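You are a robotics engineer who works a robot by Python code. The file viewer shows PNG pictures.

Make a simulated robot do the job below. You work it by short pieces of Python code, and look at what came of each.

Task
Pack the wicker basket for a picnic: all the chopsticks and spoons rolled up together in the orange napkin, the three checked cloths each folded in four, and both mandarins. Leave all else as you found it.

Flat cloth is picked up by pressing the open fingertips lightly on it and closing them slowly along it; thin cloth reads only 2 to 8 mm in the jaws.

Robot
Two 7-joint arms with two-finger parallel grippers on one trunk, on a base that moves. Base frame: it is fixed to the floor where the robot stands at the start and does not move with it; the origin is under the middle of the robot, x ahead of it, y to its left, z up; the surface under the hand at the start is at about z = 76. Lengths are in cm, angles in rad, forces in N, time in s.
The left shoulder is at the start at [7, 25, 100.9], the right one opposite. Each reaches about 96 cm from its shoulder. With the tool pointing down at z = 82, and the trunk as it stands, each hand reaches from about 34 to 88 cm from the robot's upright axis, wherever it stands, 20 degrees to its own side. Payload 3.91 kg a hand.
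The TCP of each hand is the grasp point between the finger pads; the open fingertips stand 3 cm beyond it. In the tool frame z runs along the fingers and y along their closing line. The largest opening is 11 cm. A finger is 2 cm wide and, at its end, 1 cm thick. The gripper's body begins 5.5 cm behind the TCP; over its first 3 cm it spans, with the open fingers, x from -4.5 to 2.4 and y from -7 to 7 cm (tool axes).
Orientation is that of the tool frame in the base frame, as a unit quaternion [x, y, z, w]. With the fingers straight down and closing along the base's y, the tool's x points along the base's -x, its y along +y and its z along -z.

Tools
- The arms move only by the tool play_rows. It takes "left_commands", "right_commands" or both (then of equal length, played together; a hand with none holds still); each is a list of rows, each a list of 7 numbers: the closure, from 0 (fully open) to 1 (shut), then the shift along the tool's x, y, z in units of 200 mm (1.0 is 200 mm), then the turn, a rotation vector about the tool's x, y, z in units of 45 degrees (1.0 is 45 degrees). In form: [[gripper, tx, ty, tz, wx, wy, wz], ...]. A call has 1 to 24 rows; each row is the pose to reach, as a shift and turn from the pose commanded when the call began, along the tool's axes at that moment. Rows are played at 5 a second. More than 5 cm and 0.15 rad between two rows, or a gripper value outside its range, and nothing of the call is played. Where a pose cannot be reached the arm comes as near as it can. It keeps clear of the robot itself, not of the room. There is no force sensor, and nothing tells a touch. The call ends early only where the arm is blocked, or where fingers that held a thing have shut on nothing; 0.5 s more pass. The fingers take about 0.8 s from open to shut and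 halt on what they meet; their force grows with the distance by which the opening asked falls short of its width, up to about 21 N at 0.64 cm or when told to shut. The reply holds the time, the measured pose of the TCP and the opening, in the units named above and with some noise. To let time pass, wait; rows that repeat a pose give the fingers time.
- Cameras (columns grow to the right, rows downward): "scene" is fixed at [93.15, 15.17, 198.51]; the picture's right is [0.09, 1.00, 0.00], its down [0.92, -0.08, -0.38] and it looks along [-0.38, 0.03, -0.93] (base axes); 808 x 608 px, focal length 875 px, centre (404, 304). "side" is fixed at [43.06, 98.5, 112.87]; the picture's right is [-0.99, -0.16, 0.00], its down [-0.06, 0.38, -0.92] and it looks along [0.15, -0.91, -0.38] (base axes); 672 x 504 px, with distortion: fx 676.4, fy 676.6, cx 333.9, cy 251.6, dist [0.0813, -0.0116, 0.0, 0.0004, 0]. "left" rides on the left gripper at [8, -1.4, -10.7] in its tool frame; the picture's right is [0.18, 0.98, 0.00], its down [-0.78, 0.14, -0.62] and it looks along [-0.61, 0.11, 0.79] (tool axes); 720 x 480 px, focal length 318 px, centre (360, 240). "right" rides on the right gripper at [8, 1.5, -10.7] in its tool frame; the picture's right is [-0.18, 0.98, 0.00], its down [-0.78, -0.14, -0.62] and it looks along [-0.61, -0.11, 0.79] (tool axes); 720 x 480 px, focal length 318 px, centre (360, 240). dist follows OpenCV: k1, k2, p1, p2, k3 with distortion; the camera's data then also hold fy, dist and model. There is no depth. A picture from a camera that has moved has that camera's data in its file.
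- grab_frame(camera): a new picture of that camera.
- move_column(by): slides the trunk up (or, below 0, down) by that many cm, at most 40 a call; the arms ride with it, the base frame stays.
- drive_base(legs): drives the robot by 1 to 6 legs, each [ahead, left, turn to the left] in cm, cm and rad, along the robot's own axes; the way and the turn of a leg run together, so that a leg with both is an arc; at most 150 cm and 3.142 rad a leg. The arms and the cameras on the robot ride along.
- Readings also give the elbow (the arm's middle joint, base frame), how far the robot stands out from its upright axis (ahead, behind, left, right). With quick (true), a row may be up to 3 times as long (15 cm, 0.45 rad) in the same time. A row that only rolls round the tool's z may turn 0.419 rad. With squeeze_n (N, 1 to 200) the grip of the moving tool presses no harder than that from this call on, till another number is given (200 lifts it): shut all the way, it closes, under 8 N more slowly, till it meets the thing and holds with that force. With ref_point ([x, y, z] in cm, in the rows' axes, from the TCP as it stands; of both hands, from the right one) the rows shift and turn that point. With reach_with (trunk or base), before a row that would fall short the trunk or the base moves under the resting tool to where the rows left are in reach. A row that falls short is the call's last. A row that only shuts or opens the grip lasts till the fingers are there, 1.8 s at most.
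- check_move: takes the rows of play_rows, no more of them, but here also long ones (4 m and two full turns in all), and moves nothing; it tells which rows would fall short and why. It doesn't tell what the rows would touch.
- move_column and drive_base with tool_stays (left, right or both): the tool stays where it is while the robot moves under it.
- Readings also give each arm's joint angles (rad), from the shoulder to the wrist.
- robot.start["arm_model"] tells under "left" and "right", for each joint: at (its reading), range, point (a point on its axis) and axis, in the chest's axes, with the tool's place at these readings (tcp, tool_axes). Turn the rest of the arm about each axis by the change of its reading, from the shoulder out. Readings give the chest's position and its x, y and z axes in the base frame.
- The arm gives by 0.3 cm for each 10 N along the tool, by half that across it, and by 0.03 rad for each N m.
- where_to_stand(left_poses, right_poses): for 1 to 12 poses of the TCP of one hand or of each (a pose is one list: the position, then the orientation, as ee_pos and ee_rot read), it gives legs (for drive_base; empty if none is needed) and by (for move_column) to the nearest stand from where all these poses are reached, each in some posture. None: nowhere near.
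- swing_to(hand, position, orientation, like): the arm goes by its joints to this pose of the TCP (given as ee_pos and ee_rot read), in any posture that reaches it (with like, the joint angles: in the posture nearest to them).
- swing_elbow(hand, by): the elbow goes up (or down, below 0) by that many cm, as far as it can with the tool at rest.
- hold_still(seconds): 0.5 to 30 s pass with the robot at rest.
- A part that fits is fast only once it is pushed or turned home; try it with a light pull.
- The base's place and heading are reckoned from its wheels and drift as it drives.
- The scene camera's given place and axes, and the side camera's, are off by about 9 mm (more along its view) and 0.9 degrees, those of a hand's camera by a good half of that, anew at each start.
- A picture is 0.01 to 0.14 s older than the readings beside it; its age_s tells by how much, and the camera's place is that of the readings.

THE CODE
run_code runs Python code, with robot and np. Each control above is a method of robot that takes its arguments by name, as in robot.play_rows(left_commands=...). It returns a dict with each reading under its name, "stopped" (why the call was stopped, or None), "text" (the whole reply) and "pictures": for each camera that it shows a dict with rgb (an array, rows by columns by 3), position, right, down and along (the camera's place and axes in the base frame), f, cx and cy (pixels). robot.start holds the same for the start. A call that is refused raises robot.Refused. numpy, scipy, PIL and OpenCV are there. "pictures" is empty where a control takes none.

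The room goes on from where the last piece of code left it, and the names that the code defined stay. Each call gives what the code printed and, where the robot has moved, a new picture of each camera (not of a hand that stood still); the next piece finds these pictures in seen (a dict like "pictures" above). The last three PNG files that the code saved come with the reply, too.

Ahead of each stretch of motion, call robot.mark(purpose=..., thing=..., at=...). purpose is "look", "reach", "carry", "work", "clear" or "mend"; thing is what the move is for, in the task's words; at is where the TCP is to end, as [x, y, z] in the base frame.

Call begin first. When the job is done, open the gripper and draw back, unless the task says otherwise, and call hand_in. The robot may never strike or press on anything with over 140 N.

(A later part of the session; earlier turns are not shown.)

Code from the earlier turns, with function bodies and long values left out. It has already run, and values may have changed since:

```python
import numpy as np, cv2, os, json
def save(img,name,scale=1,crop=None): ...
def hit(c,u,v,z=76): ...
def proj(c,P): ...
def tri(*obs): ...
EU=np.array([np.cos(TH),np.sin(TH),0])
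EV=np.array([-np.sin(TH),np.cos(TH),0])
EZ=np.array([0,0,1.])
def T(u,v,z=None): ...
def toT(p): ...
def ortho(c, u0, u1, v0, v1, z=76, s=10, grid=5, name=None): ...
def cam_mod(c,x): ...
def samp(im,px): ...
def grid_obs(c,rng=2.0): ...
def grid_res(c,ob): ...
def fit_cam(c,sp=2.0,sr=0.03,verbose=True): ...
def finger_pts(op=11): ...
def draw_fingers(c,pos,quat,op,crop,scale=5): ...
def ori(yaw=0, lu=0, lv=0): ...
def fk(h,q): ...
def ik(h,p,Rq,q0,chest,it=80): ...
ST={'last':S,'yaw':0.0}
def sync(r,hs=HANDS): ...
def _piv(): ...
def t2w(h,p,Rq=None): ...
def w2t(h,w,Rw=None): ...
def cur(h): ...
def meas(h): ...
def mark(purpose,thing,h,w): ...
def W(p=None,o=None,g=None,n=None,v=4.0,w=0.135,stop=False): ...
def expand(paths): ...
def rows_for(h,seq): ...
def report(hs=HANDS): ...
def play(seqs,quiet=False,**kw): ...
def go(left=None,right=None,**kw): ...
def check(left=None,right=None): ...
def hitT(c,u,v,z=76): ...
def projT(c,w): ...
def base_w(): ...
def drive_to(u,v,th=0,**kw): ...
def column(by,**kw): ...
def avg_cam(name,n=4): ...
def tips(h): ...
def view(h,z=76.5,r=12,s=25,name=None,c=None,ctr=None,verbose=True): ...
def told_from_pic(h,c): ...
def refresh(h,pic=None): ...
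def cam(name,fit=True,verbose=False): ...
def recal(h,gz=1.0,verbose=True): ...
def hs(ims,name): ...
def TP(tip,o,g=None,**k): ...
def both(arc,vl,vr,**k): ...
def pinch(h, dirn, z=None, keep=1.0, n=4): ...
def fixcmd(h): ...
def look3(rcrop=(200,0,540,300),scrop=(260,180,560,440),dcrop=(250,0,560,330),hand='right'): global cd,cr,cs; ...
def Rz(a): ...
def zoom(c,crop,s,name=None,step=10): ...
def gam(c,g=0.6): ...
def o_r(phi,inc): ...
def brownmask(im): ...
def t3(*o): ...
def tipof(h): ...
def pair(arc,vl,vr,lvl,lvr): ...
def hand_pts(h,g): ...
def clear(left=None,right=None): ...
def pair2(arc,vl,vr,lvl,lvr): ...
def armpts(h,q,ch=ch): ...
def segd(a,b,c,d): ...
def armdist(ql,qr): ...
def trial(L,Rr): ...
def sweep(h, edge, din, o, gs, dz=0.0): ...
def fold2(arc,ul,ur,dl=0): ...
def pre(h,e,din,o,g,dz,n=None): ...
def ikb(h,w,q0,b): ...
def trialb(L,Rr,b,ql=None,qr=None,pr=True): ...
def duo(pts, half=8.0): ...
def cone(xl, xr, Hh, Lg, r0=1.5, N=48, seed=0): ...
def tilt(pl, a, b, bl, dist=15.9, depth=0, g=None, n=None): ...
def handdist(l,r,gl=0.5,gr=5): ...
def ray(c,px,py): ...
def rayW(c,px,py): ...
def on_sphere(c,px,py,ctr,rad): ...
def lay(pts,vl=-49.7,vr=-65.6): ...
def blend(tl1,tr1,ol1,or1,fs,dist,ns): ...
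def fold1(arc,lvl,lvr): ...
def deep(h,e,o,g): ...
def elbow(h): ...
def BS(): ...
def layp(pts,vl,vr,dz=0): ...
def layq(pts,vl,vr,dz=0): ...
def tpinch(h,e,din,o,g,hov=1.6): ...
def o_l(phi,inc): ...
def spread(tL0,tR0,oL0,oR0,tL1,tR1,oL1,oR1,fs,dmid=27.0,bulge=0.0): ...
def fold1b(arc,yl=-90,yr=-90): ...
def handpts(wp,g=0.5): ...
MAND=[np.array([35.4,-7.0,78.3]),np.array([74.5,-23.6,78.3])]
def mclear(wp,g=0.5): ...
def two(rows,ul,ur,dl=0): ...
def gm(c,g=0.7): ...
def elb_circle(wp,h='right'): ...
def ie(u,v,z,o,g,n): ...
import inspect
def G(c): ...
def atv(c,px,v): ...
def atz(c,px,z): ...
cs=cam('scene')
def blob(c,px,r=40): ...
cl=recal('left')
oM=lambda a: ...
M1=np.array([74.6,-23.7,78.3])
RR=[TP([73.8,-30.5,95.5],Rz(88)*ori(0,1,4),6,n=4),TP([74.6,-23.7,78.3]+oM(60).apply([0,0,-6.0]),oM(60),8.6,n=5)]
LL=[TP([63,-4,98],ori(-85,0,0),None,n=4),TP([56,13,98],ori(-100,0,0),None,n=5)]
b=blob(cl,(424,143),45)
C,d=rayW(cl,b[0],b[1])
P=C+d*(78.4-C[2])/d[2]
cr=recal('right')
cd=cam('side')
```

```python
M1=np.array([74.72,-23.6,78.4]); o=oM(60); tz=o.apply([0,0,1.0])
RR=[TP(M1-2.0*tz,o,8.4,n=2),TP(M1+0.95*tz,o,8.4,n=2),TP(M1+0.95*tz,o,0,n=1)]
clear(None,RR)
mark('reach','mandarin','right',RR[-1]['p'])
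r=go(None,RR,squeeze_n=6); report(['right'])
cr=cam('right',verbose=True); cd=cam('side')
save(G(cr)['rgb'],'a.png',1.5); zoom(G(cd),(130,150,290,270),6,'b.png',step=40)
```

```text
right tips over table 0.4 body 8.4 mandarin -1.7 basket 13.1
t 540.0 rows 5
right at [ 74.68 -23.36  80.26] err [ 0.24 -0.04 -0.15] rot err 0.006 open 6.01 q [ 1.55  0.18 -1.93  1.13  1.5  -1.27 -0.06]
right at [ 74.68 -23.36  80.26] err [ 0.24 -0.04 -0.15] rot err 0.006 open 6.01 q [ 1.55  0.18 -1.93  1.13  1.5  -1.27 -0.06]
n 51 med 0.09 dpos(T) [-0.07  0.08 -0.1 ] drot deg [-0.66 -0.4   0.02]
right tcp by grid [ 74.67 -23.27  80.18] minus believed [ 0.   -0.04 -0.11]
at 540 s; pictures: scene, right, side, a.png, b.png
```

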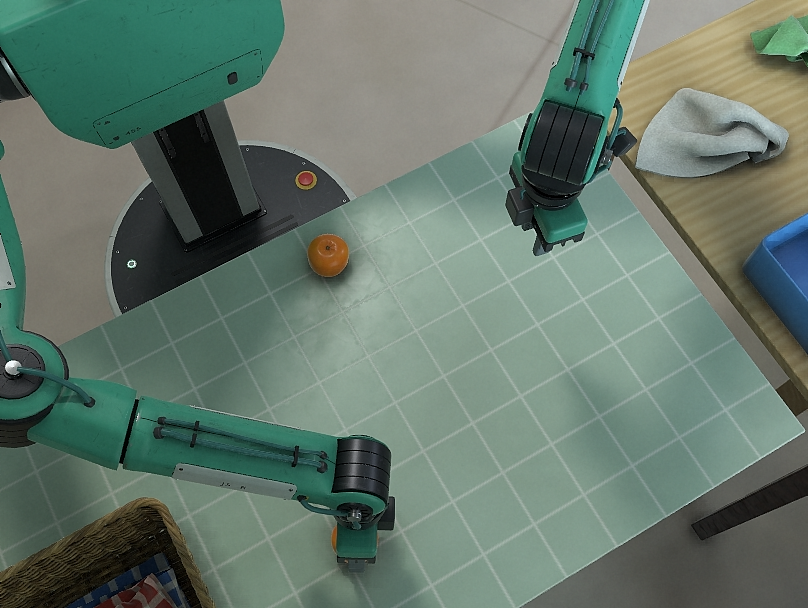

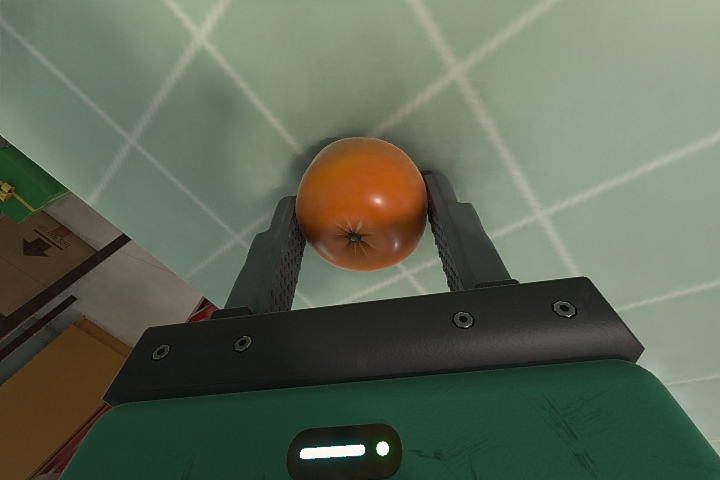

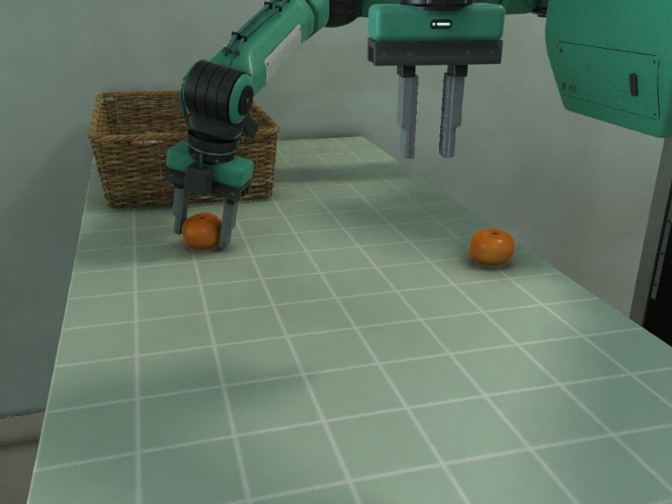

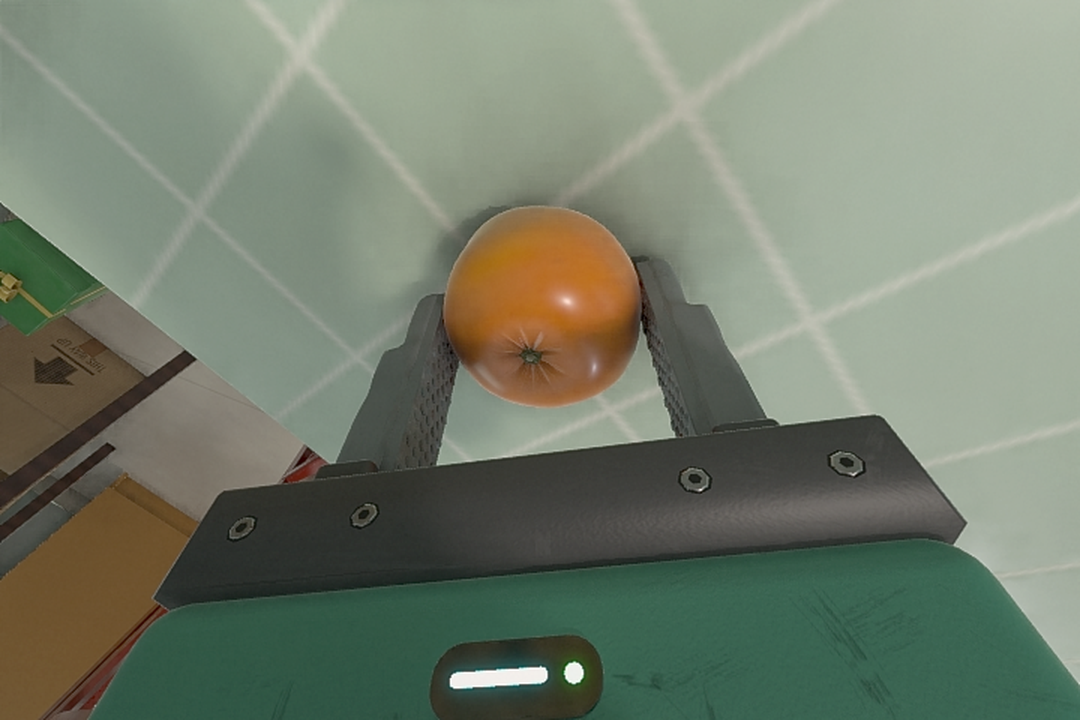

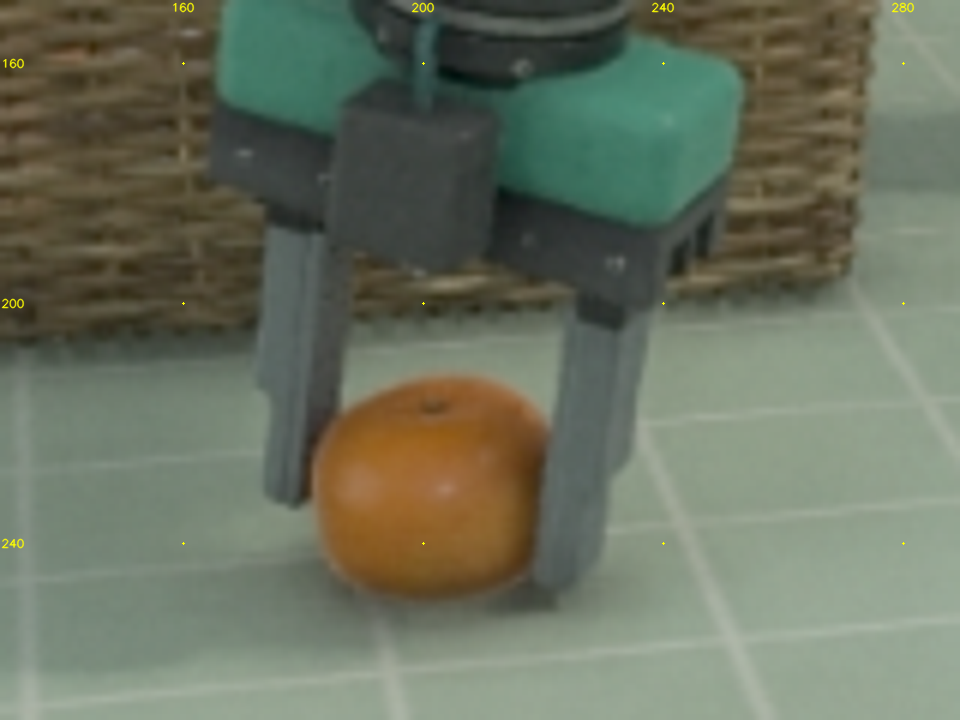

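```python
RR=[TP([74.6,-24.0,81],oM(58),0,n=2),TP([74.4,-28,89],oM(50),0,n=3),TP([74.0,-37,94],oM(38),0,n=3),TP([73.6,-55,95],oM(20),0,n=5),TP([73.3,-70,92.5],oM(5),0,n=4),TP([73.3,-75.4,86],oM(0),0,n=3)]
def trial1(h,ws,b=None):
    b=b or BS(); q=np.array(ST['last'][h+'_joint angles'])
    for w in ws:
        q,e,el=ikb(h,w,q,b); print('  ',np.round(w['p'],0),'e %.1f'%e,'q',np.round(q,2),'elb',el.round(0))
trial1('right',RR+[TP([73.3,-76.3,78.1],oM(0),0)]); clear(None,RR)
```

```text
[ 74. -24.  84.] e 0.0 q [ 1.45  0.22 -1.65  1.15  1.31 -1.47 -0.05] elb [ 49. -49. 108.]
   [ 74. -28.  92.] e 0.0 q [ 1.61  0.31 -1.7   1.23  1.45 -1.54  0.06] elb [ 48. -53. 114.]
   [ 74. -36.  97.] e 0.0 q [ 1.71  0.47 -1.74  1.3   1.54 -1.59  0.15] elb [ 46. -59. 118.]
   [ 74. -54.  98.] e 0.0 q [ 1.72  0.73 -1.73  1.26  1.52 -1.64  0.17] elb [ 40. -68. 117.]
   [ 73. -69.  95.] e 0.0 q [ 1.64  0.84 -1.66  1.04  1.44 -1.63  0.1 ] elb [ 37. -71. 114.]
   [ 73. -75.  89.] e 0.0 q [ 1.48  0.84 -1.55  0.88  1.36 -1.56  0.05] elb [ 37. -71. 110.]
   [ 73. -76.  81.] e 0.0 q [ 1.32  0.8  -1.44  0.79  1.29 -1.47  0.01] elb [ 38. -70. 106.]
right tips over table 3.0 body 10.1 mandarin -1.9 basket 5.9
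at 540 s; pictures: none, as the robot has not moved
```

```python
mark('carry','mandarin','right',TP([73.3,-76.3,78.1],oM(0),0)['p'])
r=go(None,RR); report(['right'])
cr=cam('right',verbose=True); cd=cam('side')
save(G(cr)['rgb'],'a.png',1.5)
ortho(G(cr),55,92,-90,-55,z=77,s=22,grid=5,name='b.png'); print(tipof('right'))
```

```text
t 545.2 rows 20
right at [ 73.65 -74.83  88.84] err [ 0.2  0.  -0.1] rot err 0.002 open 6.01 q [ 1.68  0.83 -1.97  0.9   1.64 -1.42  0.07]
right at [ 73.65 -74.83  88.84] err [ 0.2  0.  -0.1] rot err 0.002 open 6.01 q [ 1.68  0.83 -1.97  0.9   1.64 -1.42  0.07]
no grid
[ 73.3 -75.4  86. ]
at 545 s; pictures: scene, right, side, a.png, b.png
```

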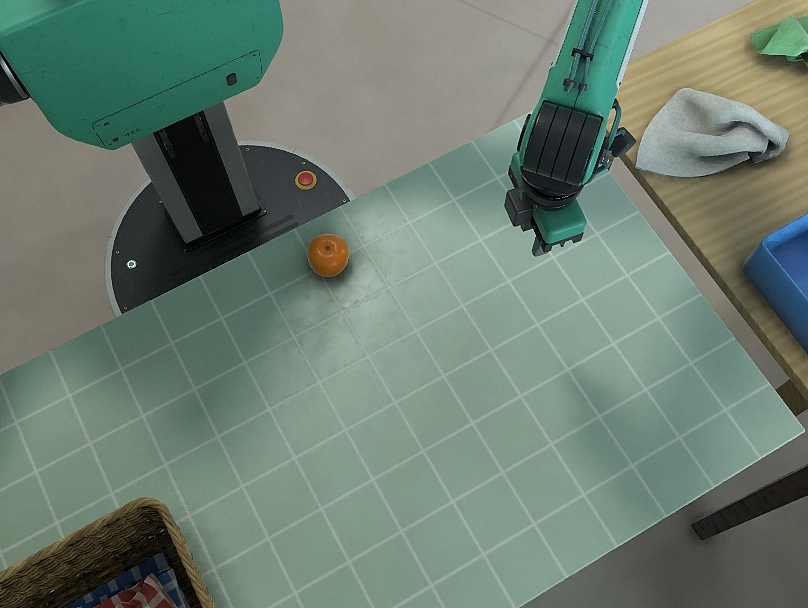

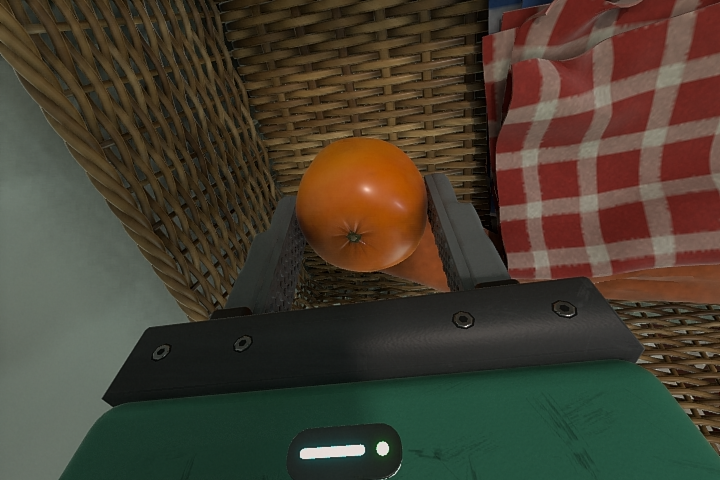

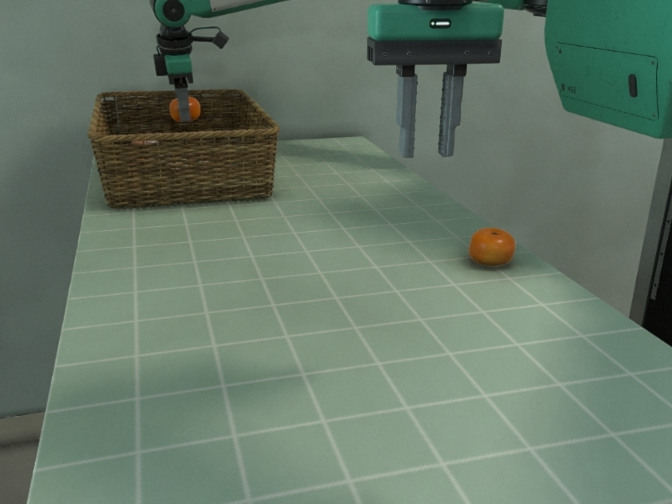

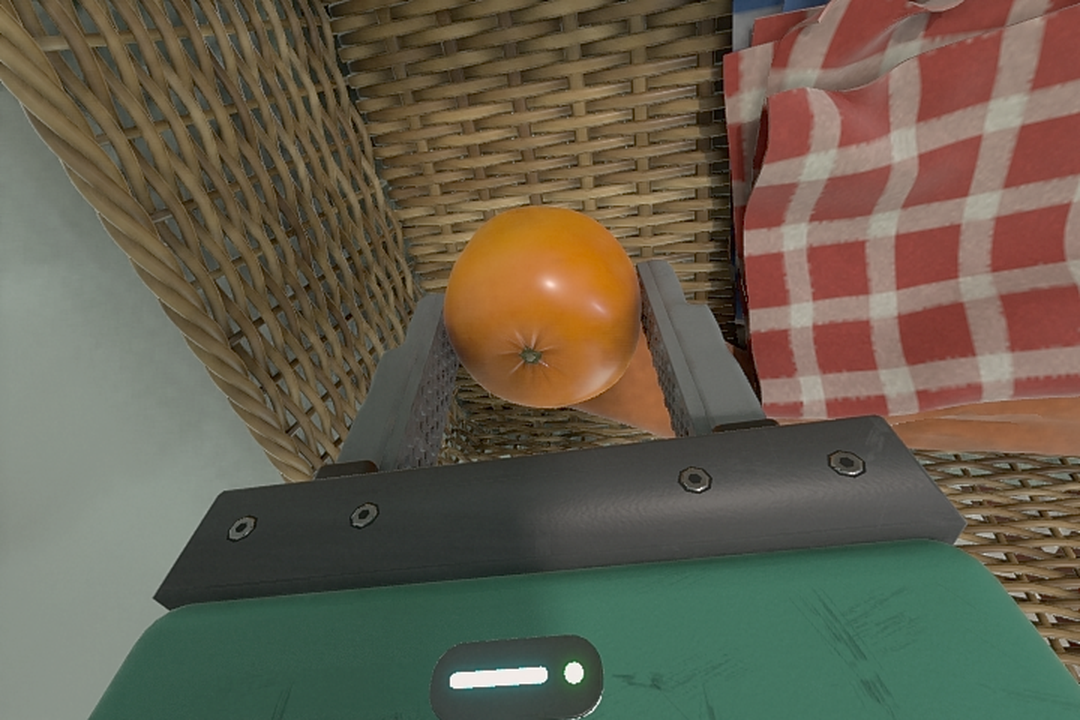

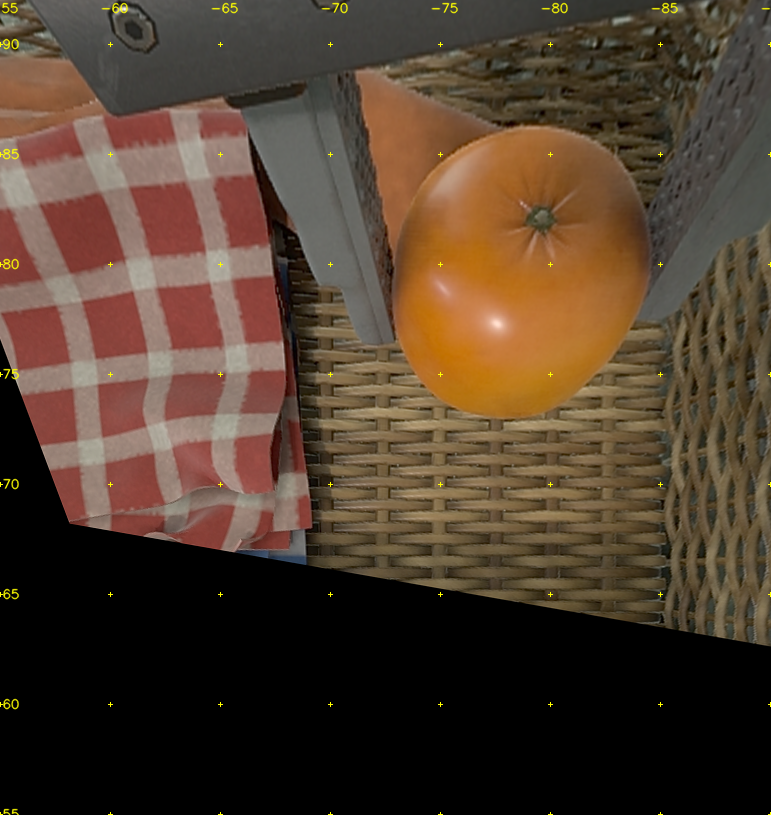

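```python
c1=cam('right',fit=False)
for px in [(40,95),(125,205),(180,285)]: print('rim',atz(c1,px,88))
RR=[TP([73.2,-76.6,80.2],oM(0),0,n=3)]
r=go(None,RR); report(['right'])
c2=cam('right',fit=False)
def floorz(c1,c2,u0,u1,v0,v1):
    out=[]
    for z in np.arange(75,80.01,0.1):
        A=cv2.cvtColor(ortho(c1,u0,u1,v0,v1,z=z,s=20,grid=0),cv2.COLOR_RGB2GRAY).astype(np.float32)
        B=cv2.cvtColor(ortho(c2,u0,u1,v0,v1,z=z,s=20,grid=0),cv2.COLOR_RGB2GRAY).astype(np.float32)
        A-=cv2.GaussianBlur(A,(0,0),12); B-=cv2.GaussianBlur(B,(0,0),12)
        m=cv2.matchTemplate(A,B[6:-6,6:-6],cv2.TM_CCOEFF_NORMED); k=np.unravel_index(m.argmax(),m.shape)
        out.append((round(z,1),round(float(m.max()),3),k[0]-6,k[1]-6))
    return out
o_=floorz(c1,c2,66.5,70.5,-83,-71); print(sorted(o_,key=lambda a:-a[1])[:8])
save(G(c2)['rgb'],'a.png',1.5)
hs([ortho(G(c1),60,85,-88,-64,z=76.8,s=22),ortho(G(c2),60,85,-88,-64,z=76.8,s=22)],'b.png')
```

```text
rim [ 66.2 -88.3  88. ]
rim [ 71.8 -87.7  88. ]
rim [ 77.6 -87.7  88. ]
t 546.3 rows 3
right at [ 73.61 -76.13  83.02] err [ 0.25 -0.1  -0.12] rot err 0.001 open 6.01 q [ 1.57  0.8  -1.98  0.82  1.66 -1.33  0.03]
right at [ 73.61 -76.13  83.02] err [ 0.25 -0.1  -0.12] rot err 0.001 open 6.01 q [ 1.57  0.8  -1.98  0.82  1.66 -1.33  0.03]
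[(np.float64(77.4), 0.899, np.int64(0), np.int64(-2)), (np.float64(77.5), 0.899, np.int64(0), np.int64(-2)), (np.float64(77.3), 0.895, np.int64(0), np.int64(-2)), (np.float64(77.6), 0.894, np.int64(0), np.int64(-2)), (np.float64(76.5), 0.89, np.int64(1), np.int64(-2)), (np.float64(76.6), 0.888, np.int64(1), np.int64(-2)), (np.float64(76.4), 0.886, np.int64(1), np.int64(-2)), (np.float64(77.2), 0.886, np.int64(0), np.int64(-2))]
at 546 s; pictures: scene, right, side, a.png, b.png
```

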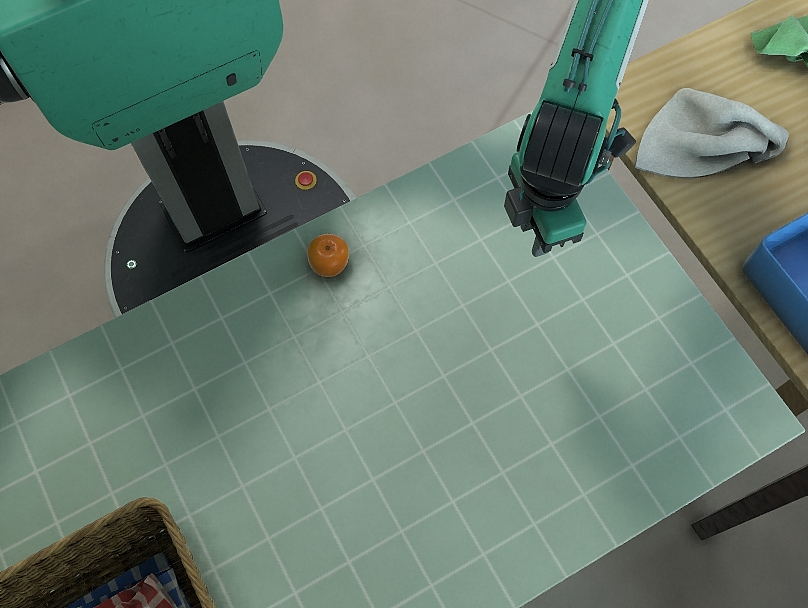

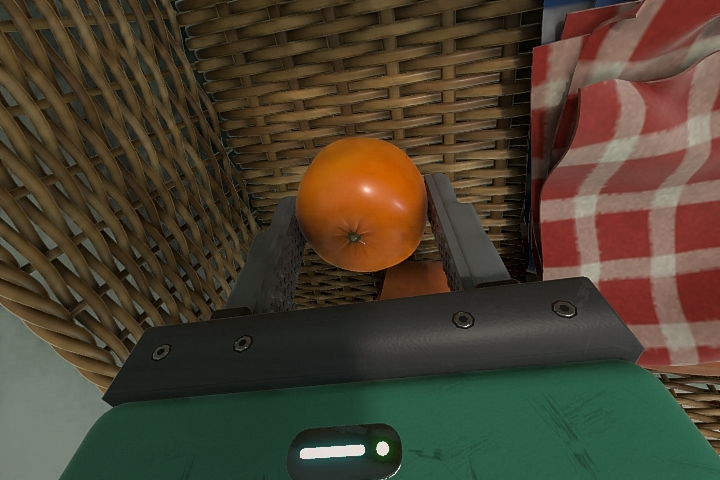

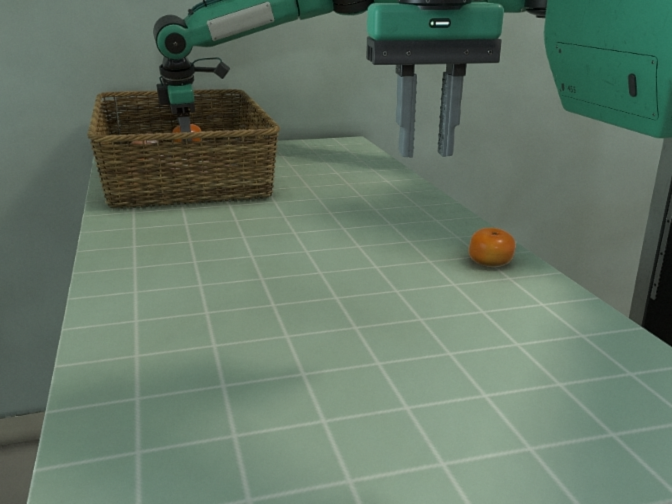

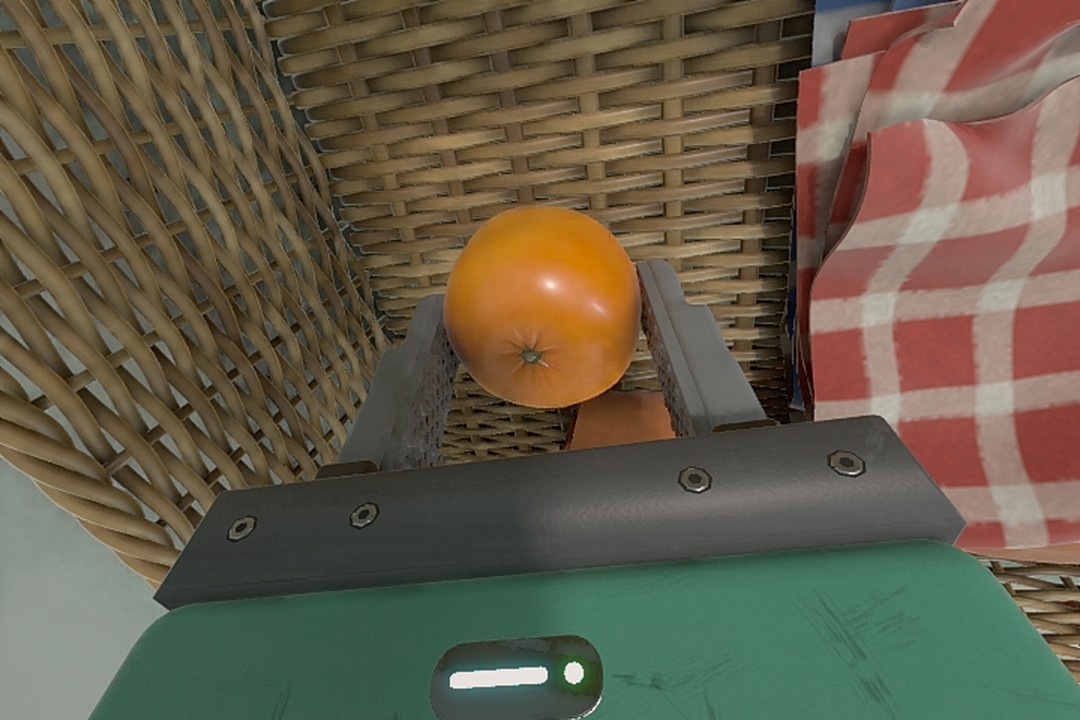

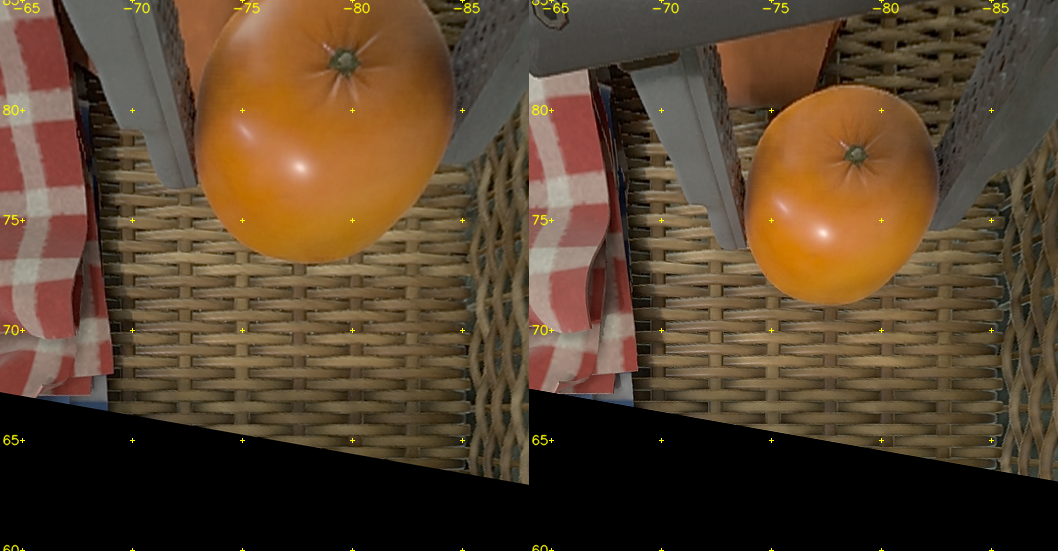

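```python
def fz(c1,c2,u0,u1,v0,v1,z=76.8):
    A=cv2.cvtColor(ortho(c1,u0,u1,v0,v1,z=z,s=25,grid=0),cv2.COLOR_RGB2GRAY).astype(np.float32)
    B=cv2.cvtColor(ortho(c2,u0,u1,v0,v1,z=z,s=25,grid=0),cv2.COLOR_RGB2GRAY).astype(np.float32)
    A-=cv2.GaussianBlur(A,(0,0),12); B-=cv2.GaussianBlur(B,(0,0),12)
    Wm=np.eye(2,3,dtype=np.float32); cc,Wm=cv2.findTransformECC(A,B,Wm,cv2.MOTION_AFFINE,(3,200,1e-6),None,3)
    H1=toT(c1['position'])[2]-z; H2=toT(c2['position'])[2]-z
    return cc,z+(Wm[0,0]-1)/(1/H2-1/H1),z+(Wm[1,1]-1)/(1/H2-1/H1)
print(fz(c1,c2,66.5,70.8,-84,-70), fz(c1,c2,66.5,70.8,-84,-70,77.3))
print(toT(c1['position']),toT(c2['position']))
```

```text
(0.9365621105792938, np.float64(77.15021117937036), np.float64(77.2513906409913)) (0.9330310877353805, np.float64(77.18763055144785), np.float64(77.26488574331712))
[ 65.79 -71.46  99.78] [ 65.78 -72.77  93.95]
at 546 s; pictures: none, as the robot has not moved
```

```python
o=oM(0); tz=o.apply([0,0,1.0]); T=np.array([73.2,-76.8,78.45])
mark('carry','mandarin','right',TP(T,o,0)['p'])
r=go(None,[TP(T,o,0,n=3)]); report(['right'])
c3=cam('right',fit=False)
oN=lambda a: Rz(a)*ori(0,6,3)
M2=np.array([35.5,-7.2,78.4])
RR=[TP(T,o,7.5,n=2),TP(T-5.5*tz,o,7.5,n=2),TP([71,-72,93],oM(0),7.8,n=3)]
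R2=[TP([60,-55,96],Rz(6)*ori(0,4,8),8.4,n=5),TP([44,-24,93],oN(16),8.4,n=8),TP([37,-10,88],oN(20),8.4,n=4),TP(M2-5.5*oN(20).apply([0,0,1.0]),oN(20),8.4,n=3)]
trial1('right',RR+R2+[TP(M2-[0,0,1],oN(20),8.4)])
mark('clear','mandarin','right',RR[-1]['p'])
r=go(None,RR); report(['right'])
cr=cam('right',verbose=True); cs=cam('scene')
hs([G(c3)['rgb'],G(cr)['rgb']],'a.png')
ortho(G(cr),55,92,-90,-50,z=78.5,s=22,grid=5,name='b.png')
b=blob(cs,(328,256),32); C,d=rayW(cs,b[0],b[1]); print(np.round(b,1),C+d*(78.4-C[2])/d[2])
clear(None,R2); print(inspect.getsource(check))
```

```text
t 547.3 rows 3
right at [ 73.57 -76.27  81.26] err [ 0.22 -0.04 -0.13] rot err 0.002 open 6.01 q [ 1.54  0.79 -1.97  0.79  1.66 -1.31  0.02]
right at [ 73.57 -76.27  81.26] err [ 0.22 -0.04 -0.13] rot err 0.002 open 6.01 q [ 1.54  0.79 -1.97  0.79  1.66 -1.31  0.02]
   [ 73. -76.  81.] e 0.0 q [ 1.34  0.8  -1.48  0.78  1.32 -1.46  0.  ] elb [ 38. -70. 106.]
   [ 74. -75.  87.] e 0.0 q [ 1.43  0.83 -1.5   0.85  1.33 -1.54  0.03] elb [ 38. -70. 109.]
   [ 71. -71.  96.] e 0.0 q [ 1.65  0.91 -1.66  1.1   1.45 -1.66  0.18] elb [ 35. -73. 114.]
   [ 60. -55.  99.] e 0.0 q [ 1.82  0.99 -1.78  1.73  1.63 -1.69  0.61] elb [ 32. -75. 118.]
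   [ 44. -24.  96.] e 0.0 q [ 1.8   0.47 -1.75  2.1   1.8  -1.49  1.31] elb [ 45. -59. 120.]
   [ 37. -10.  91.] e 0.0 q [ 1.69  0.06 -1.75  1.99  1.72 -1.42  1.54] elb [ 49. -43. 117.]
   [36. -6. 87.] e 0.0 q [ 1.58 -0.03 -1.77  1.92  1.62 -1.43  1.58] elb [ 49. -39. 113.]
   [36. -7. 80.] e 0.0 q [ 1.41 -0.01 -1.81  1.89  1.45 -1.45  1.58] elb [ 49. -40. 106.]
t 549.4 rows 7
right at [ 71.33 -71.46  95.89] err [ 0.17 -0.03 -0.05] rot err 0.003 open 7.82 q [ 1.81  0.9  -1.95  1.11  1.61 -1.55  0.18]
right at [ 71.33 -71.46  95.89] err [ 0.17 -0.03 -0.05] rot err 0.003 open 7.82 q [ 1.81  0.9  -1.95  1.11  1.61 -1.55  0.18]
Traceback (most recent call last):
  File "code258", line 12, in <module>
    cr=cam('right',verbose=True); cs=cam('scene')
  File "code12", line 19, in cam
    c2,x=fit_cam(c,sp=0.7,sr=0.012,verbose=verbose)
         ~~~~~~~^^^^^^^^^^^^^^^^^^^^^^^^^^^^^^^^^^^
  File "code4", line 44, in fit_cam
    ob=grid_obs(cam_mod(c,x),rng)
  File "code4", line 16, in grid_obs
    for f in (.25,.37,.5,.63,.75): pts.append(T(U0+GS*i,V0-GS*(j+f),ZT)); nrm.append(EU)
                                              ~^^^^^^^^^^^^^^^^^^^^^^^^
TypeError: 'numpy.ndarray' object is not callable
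at 549 s; pictures: scene, right, side
```

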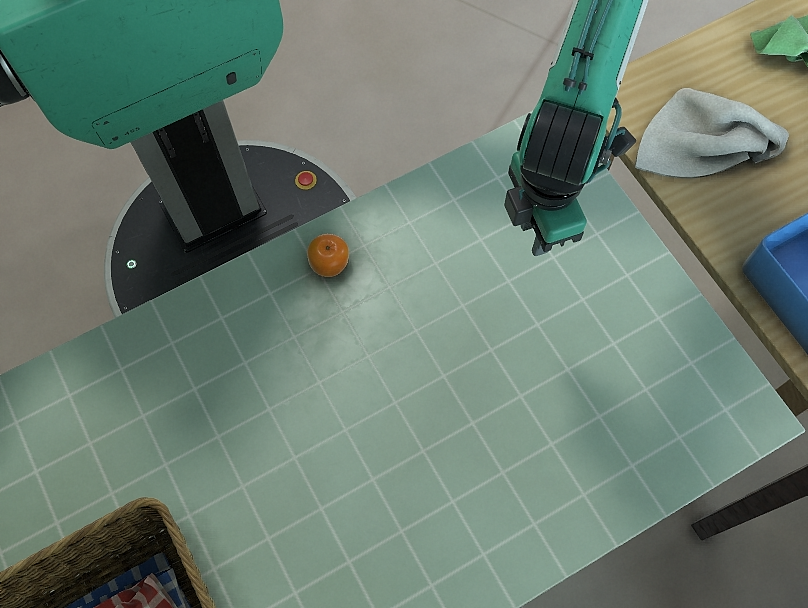

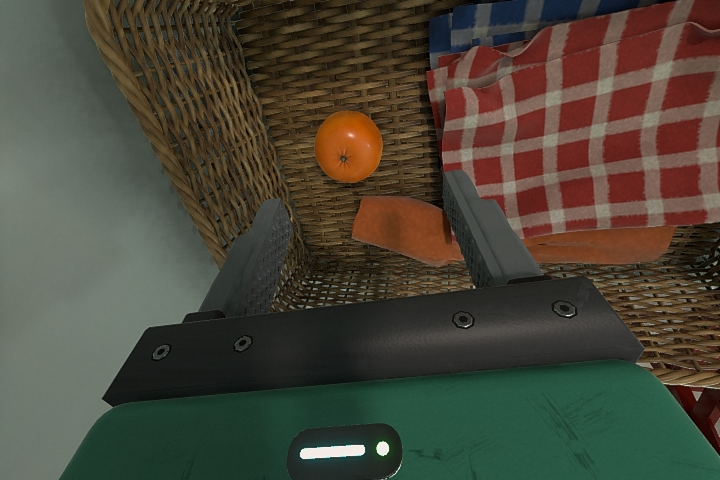

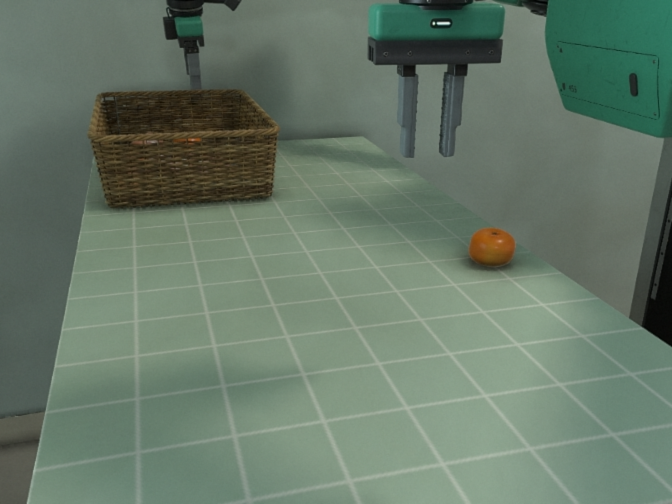

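```python
Tset=np.array([73.2,-76.8,78.45])
def T(u,v,z=76): return u*EU+v*EV+z*EZ
print(toT(T(1,2,3)))
cr=cam('right',verbose=True); cs=cam('scene')
hs([G(c3)['rgb'],G(cr)['rgb']],'a.png')
ortho(G(cr),55,92,-90,-50,z=79.5,s=22,grid=5,name='b.png')
b=blob(cs,(328,256),32); C,d=rayW(cs,b[0],b[1]); print(np.round(b,1),C+d*(78.4-C[2])/d[2])
clear(None,R2)
cl=cam('left',verbose=True); b=blob(cl,(214,262),36); C,d=rayW(cl,b[0],b[1]); print(np.round(b,1),C+d*(78.4-C[2])/d[2])
```

```text
[1. 2. 3.]
no grid
[328.3 254.4  41.   41. ] [35.91 -7.47 78.4 ]
right tips over table 7.5 body 15.7 mandarin 4.3 basket 6.5
n 315 med 0.04 dpos(T) [0.16 0.59 0.03] drot deg [ 0.01  0.56 -0.23]
left tcp by grid [ 56.21  13.58 100.94] minus believed [0.04 0.59 0.03]
[213.  262.1  53.   44. ] [35.81 -7.5  78.4 ]
at 549 s; pictures: a.png, b.png
```

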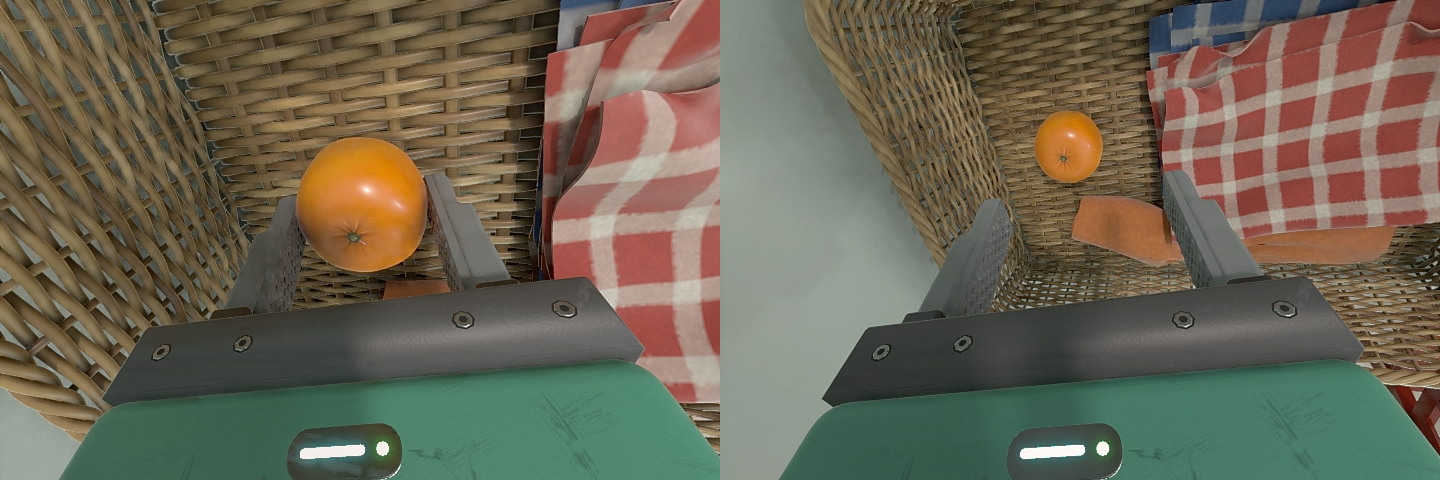

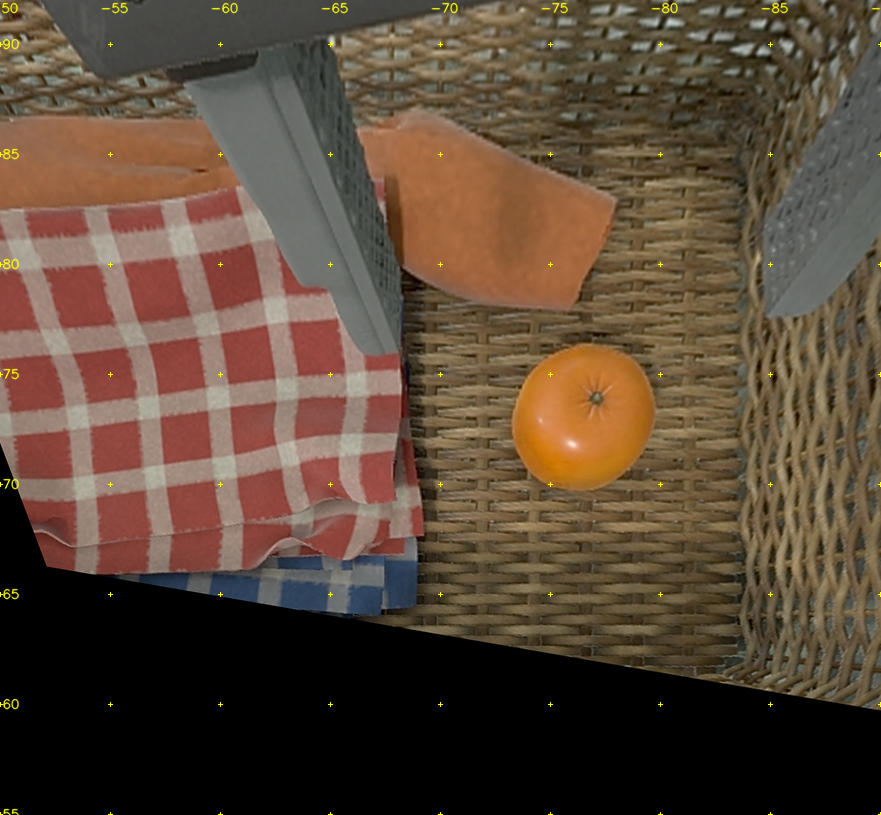

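```python
M2=np.array([35.8,-7.45,78.4]); tzn=oN(20).apply([0,0,1.0])
R2=[TP([60,-55,96],Rz(6)*ori(0,4,8),8.4,n=5),TP([44,-24,93],oN(16),8.4,n=8),TP([37.3,-10.2,88],oN(20),8.4,n=4),TP(M2-5.3*tzn,oN(20),8.4,n=3)]
check(None,R2+[TP(M2+1.2*tzn,oN(20),8.4,n=2)])
mark('reach','mandarin','right',TP(M2+1.2*tzn,oN(20))['p'])
r=go(None,R2); report(['right'])
cr=recal('right')
view('right',z=78.4,r=8,s=40,c=G(cr),ctr=M2,name='b.png'); print(tipof('right'))
```

```text
25 rows: every row is in reach
t 555.1 rows 23
right at [36.65 -6.74 86.46] err [ 0.18  0.01 -0.18] rot err 0.003 open 8.42 q [ 1.7  -0.04 -1.86  1.93  1.69 -1.3   1.57]
right at [36.65 -6.74 86.46] err [ 0.18  0.01 -0.18] rot err 0.003 open 8.42 q [ 1.7  -0.04 -1.86  1.93  1.69 -1.3   1.57]
n 175 med 0.06 dpos(T) [-0.49  0.74  0.09] drot deg [ 0.15 -0.11  0.09]
right tcp by grid [36.17 -5.87 86.58] minus believed [-0.47  0.78  0.1 ]
[35.75 -6.22 83.77]
at 555 s; pictures: scene, right, side, b.png
```

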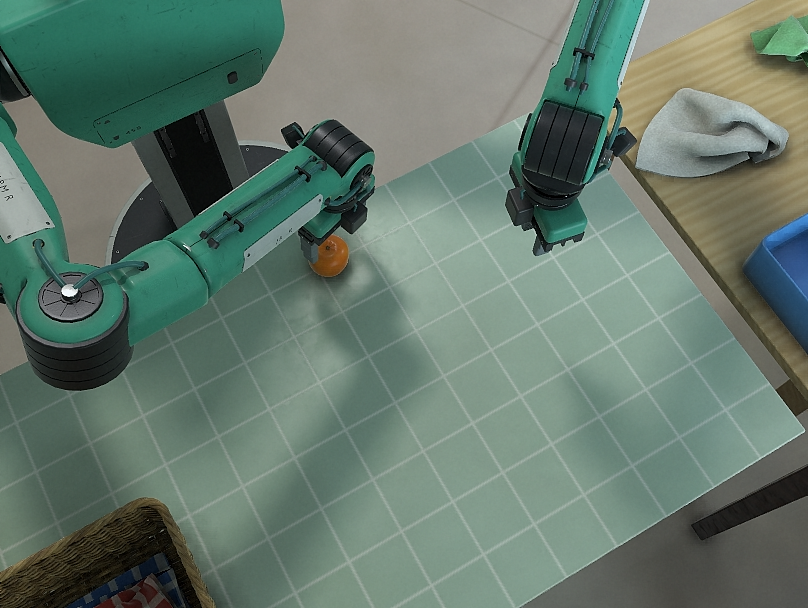

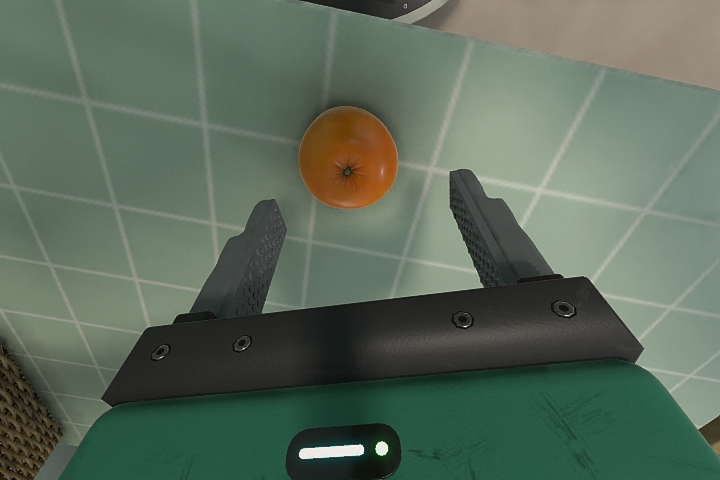

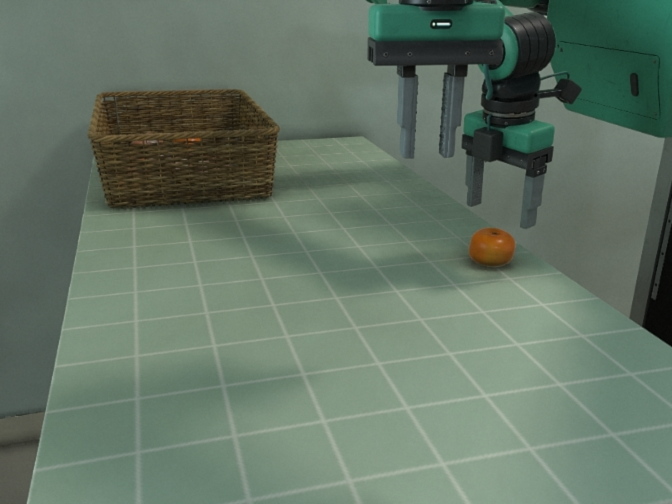

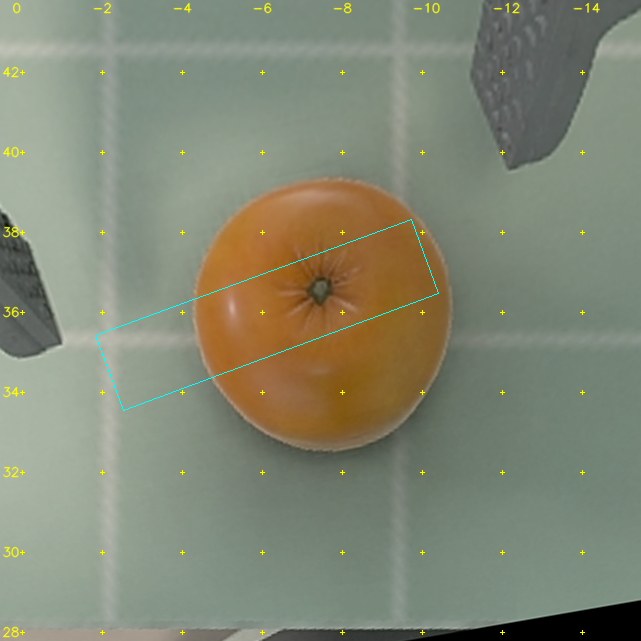

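```python
M2=np.array([35.68,-7.5,78.45]); o=oN(20)
RR=[TP(M2-2.6*tzn,o,8.4,n=2),TP(M2+1.15*tzn,o,8.4,n=2),TP(M2+1.15*tzn,o,0,n=1)]
clear(None,RR)
r=go(None,RR,squeeze_n=6); report(['right'])
cr=cam('right',verbose=True); cd=cam('side')
zoom(G(cd),(420,170,580,290),6,'b.png',step=40)
print(cr.get('tcp_err'), meas('right')[0]+o.apply([0,0,3.]))
```

```text
right tips over table 0.9 body 9.1 mandarin -1.8 basket 35.9
t 558.3 rows 5
right at [36.05 -7.4  80.18] err [ 0.23 -0.06 -0.1 ] rot err 0.002 open 6.01 q [ 1.61 -0.04 -1.97  1.92  1.58 -1.23  1.58]
right at [36.05 -7.4  80.18] err [ 0.23 -0.06 -0.1 ] rot err 0.002 open 6.01 q [ 1.61 -0.04 -1.97  1.92  1.58 -1.23  1.58]
n 96 med 0.06 dpos(T) [-0.04 -0.06 -0.14] drot deg [ 0.17 -0.12  0.15]
right tcp by grid [36.04 -7.33 80.05] minus believed [-0.02 -0.01 -0.12]
[-0.02 -0.01 -0.12] [35.83 -7.57 77.19]
at 558 s; pictures: scene, right, side, b.png
```

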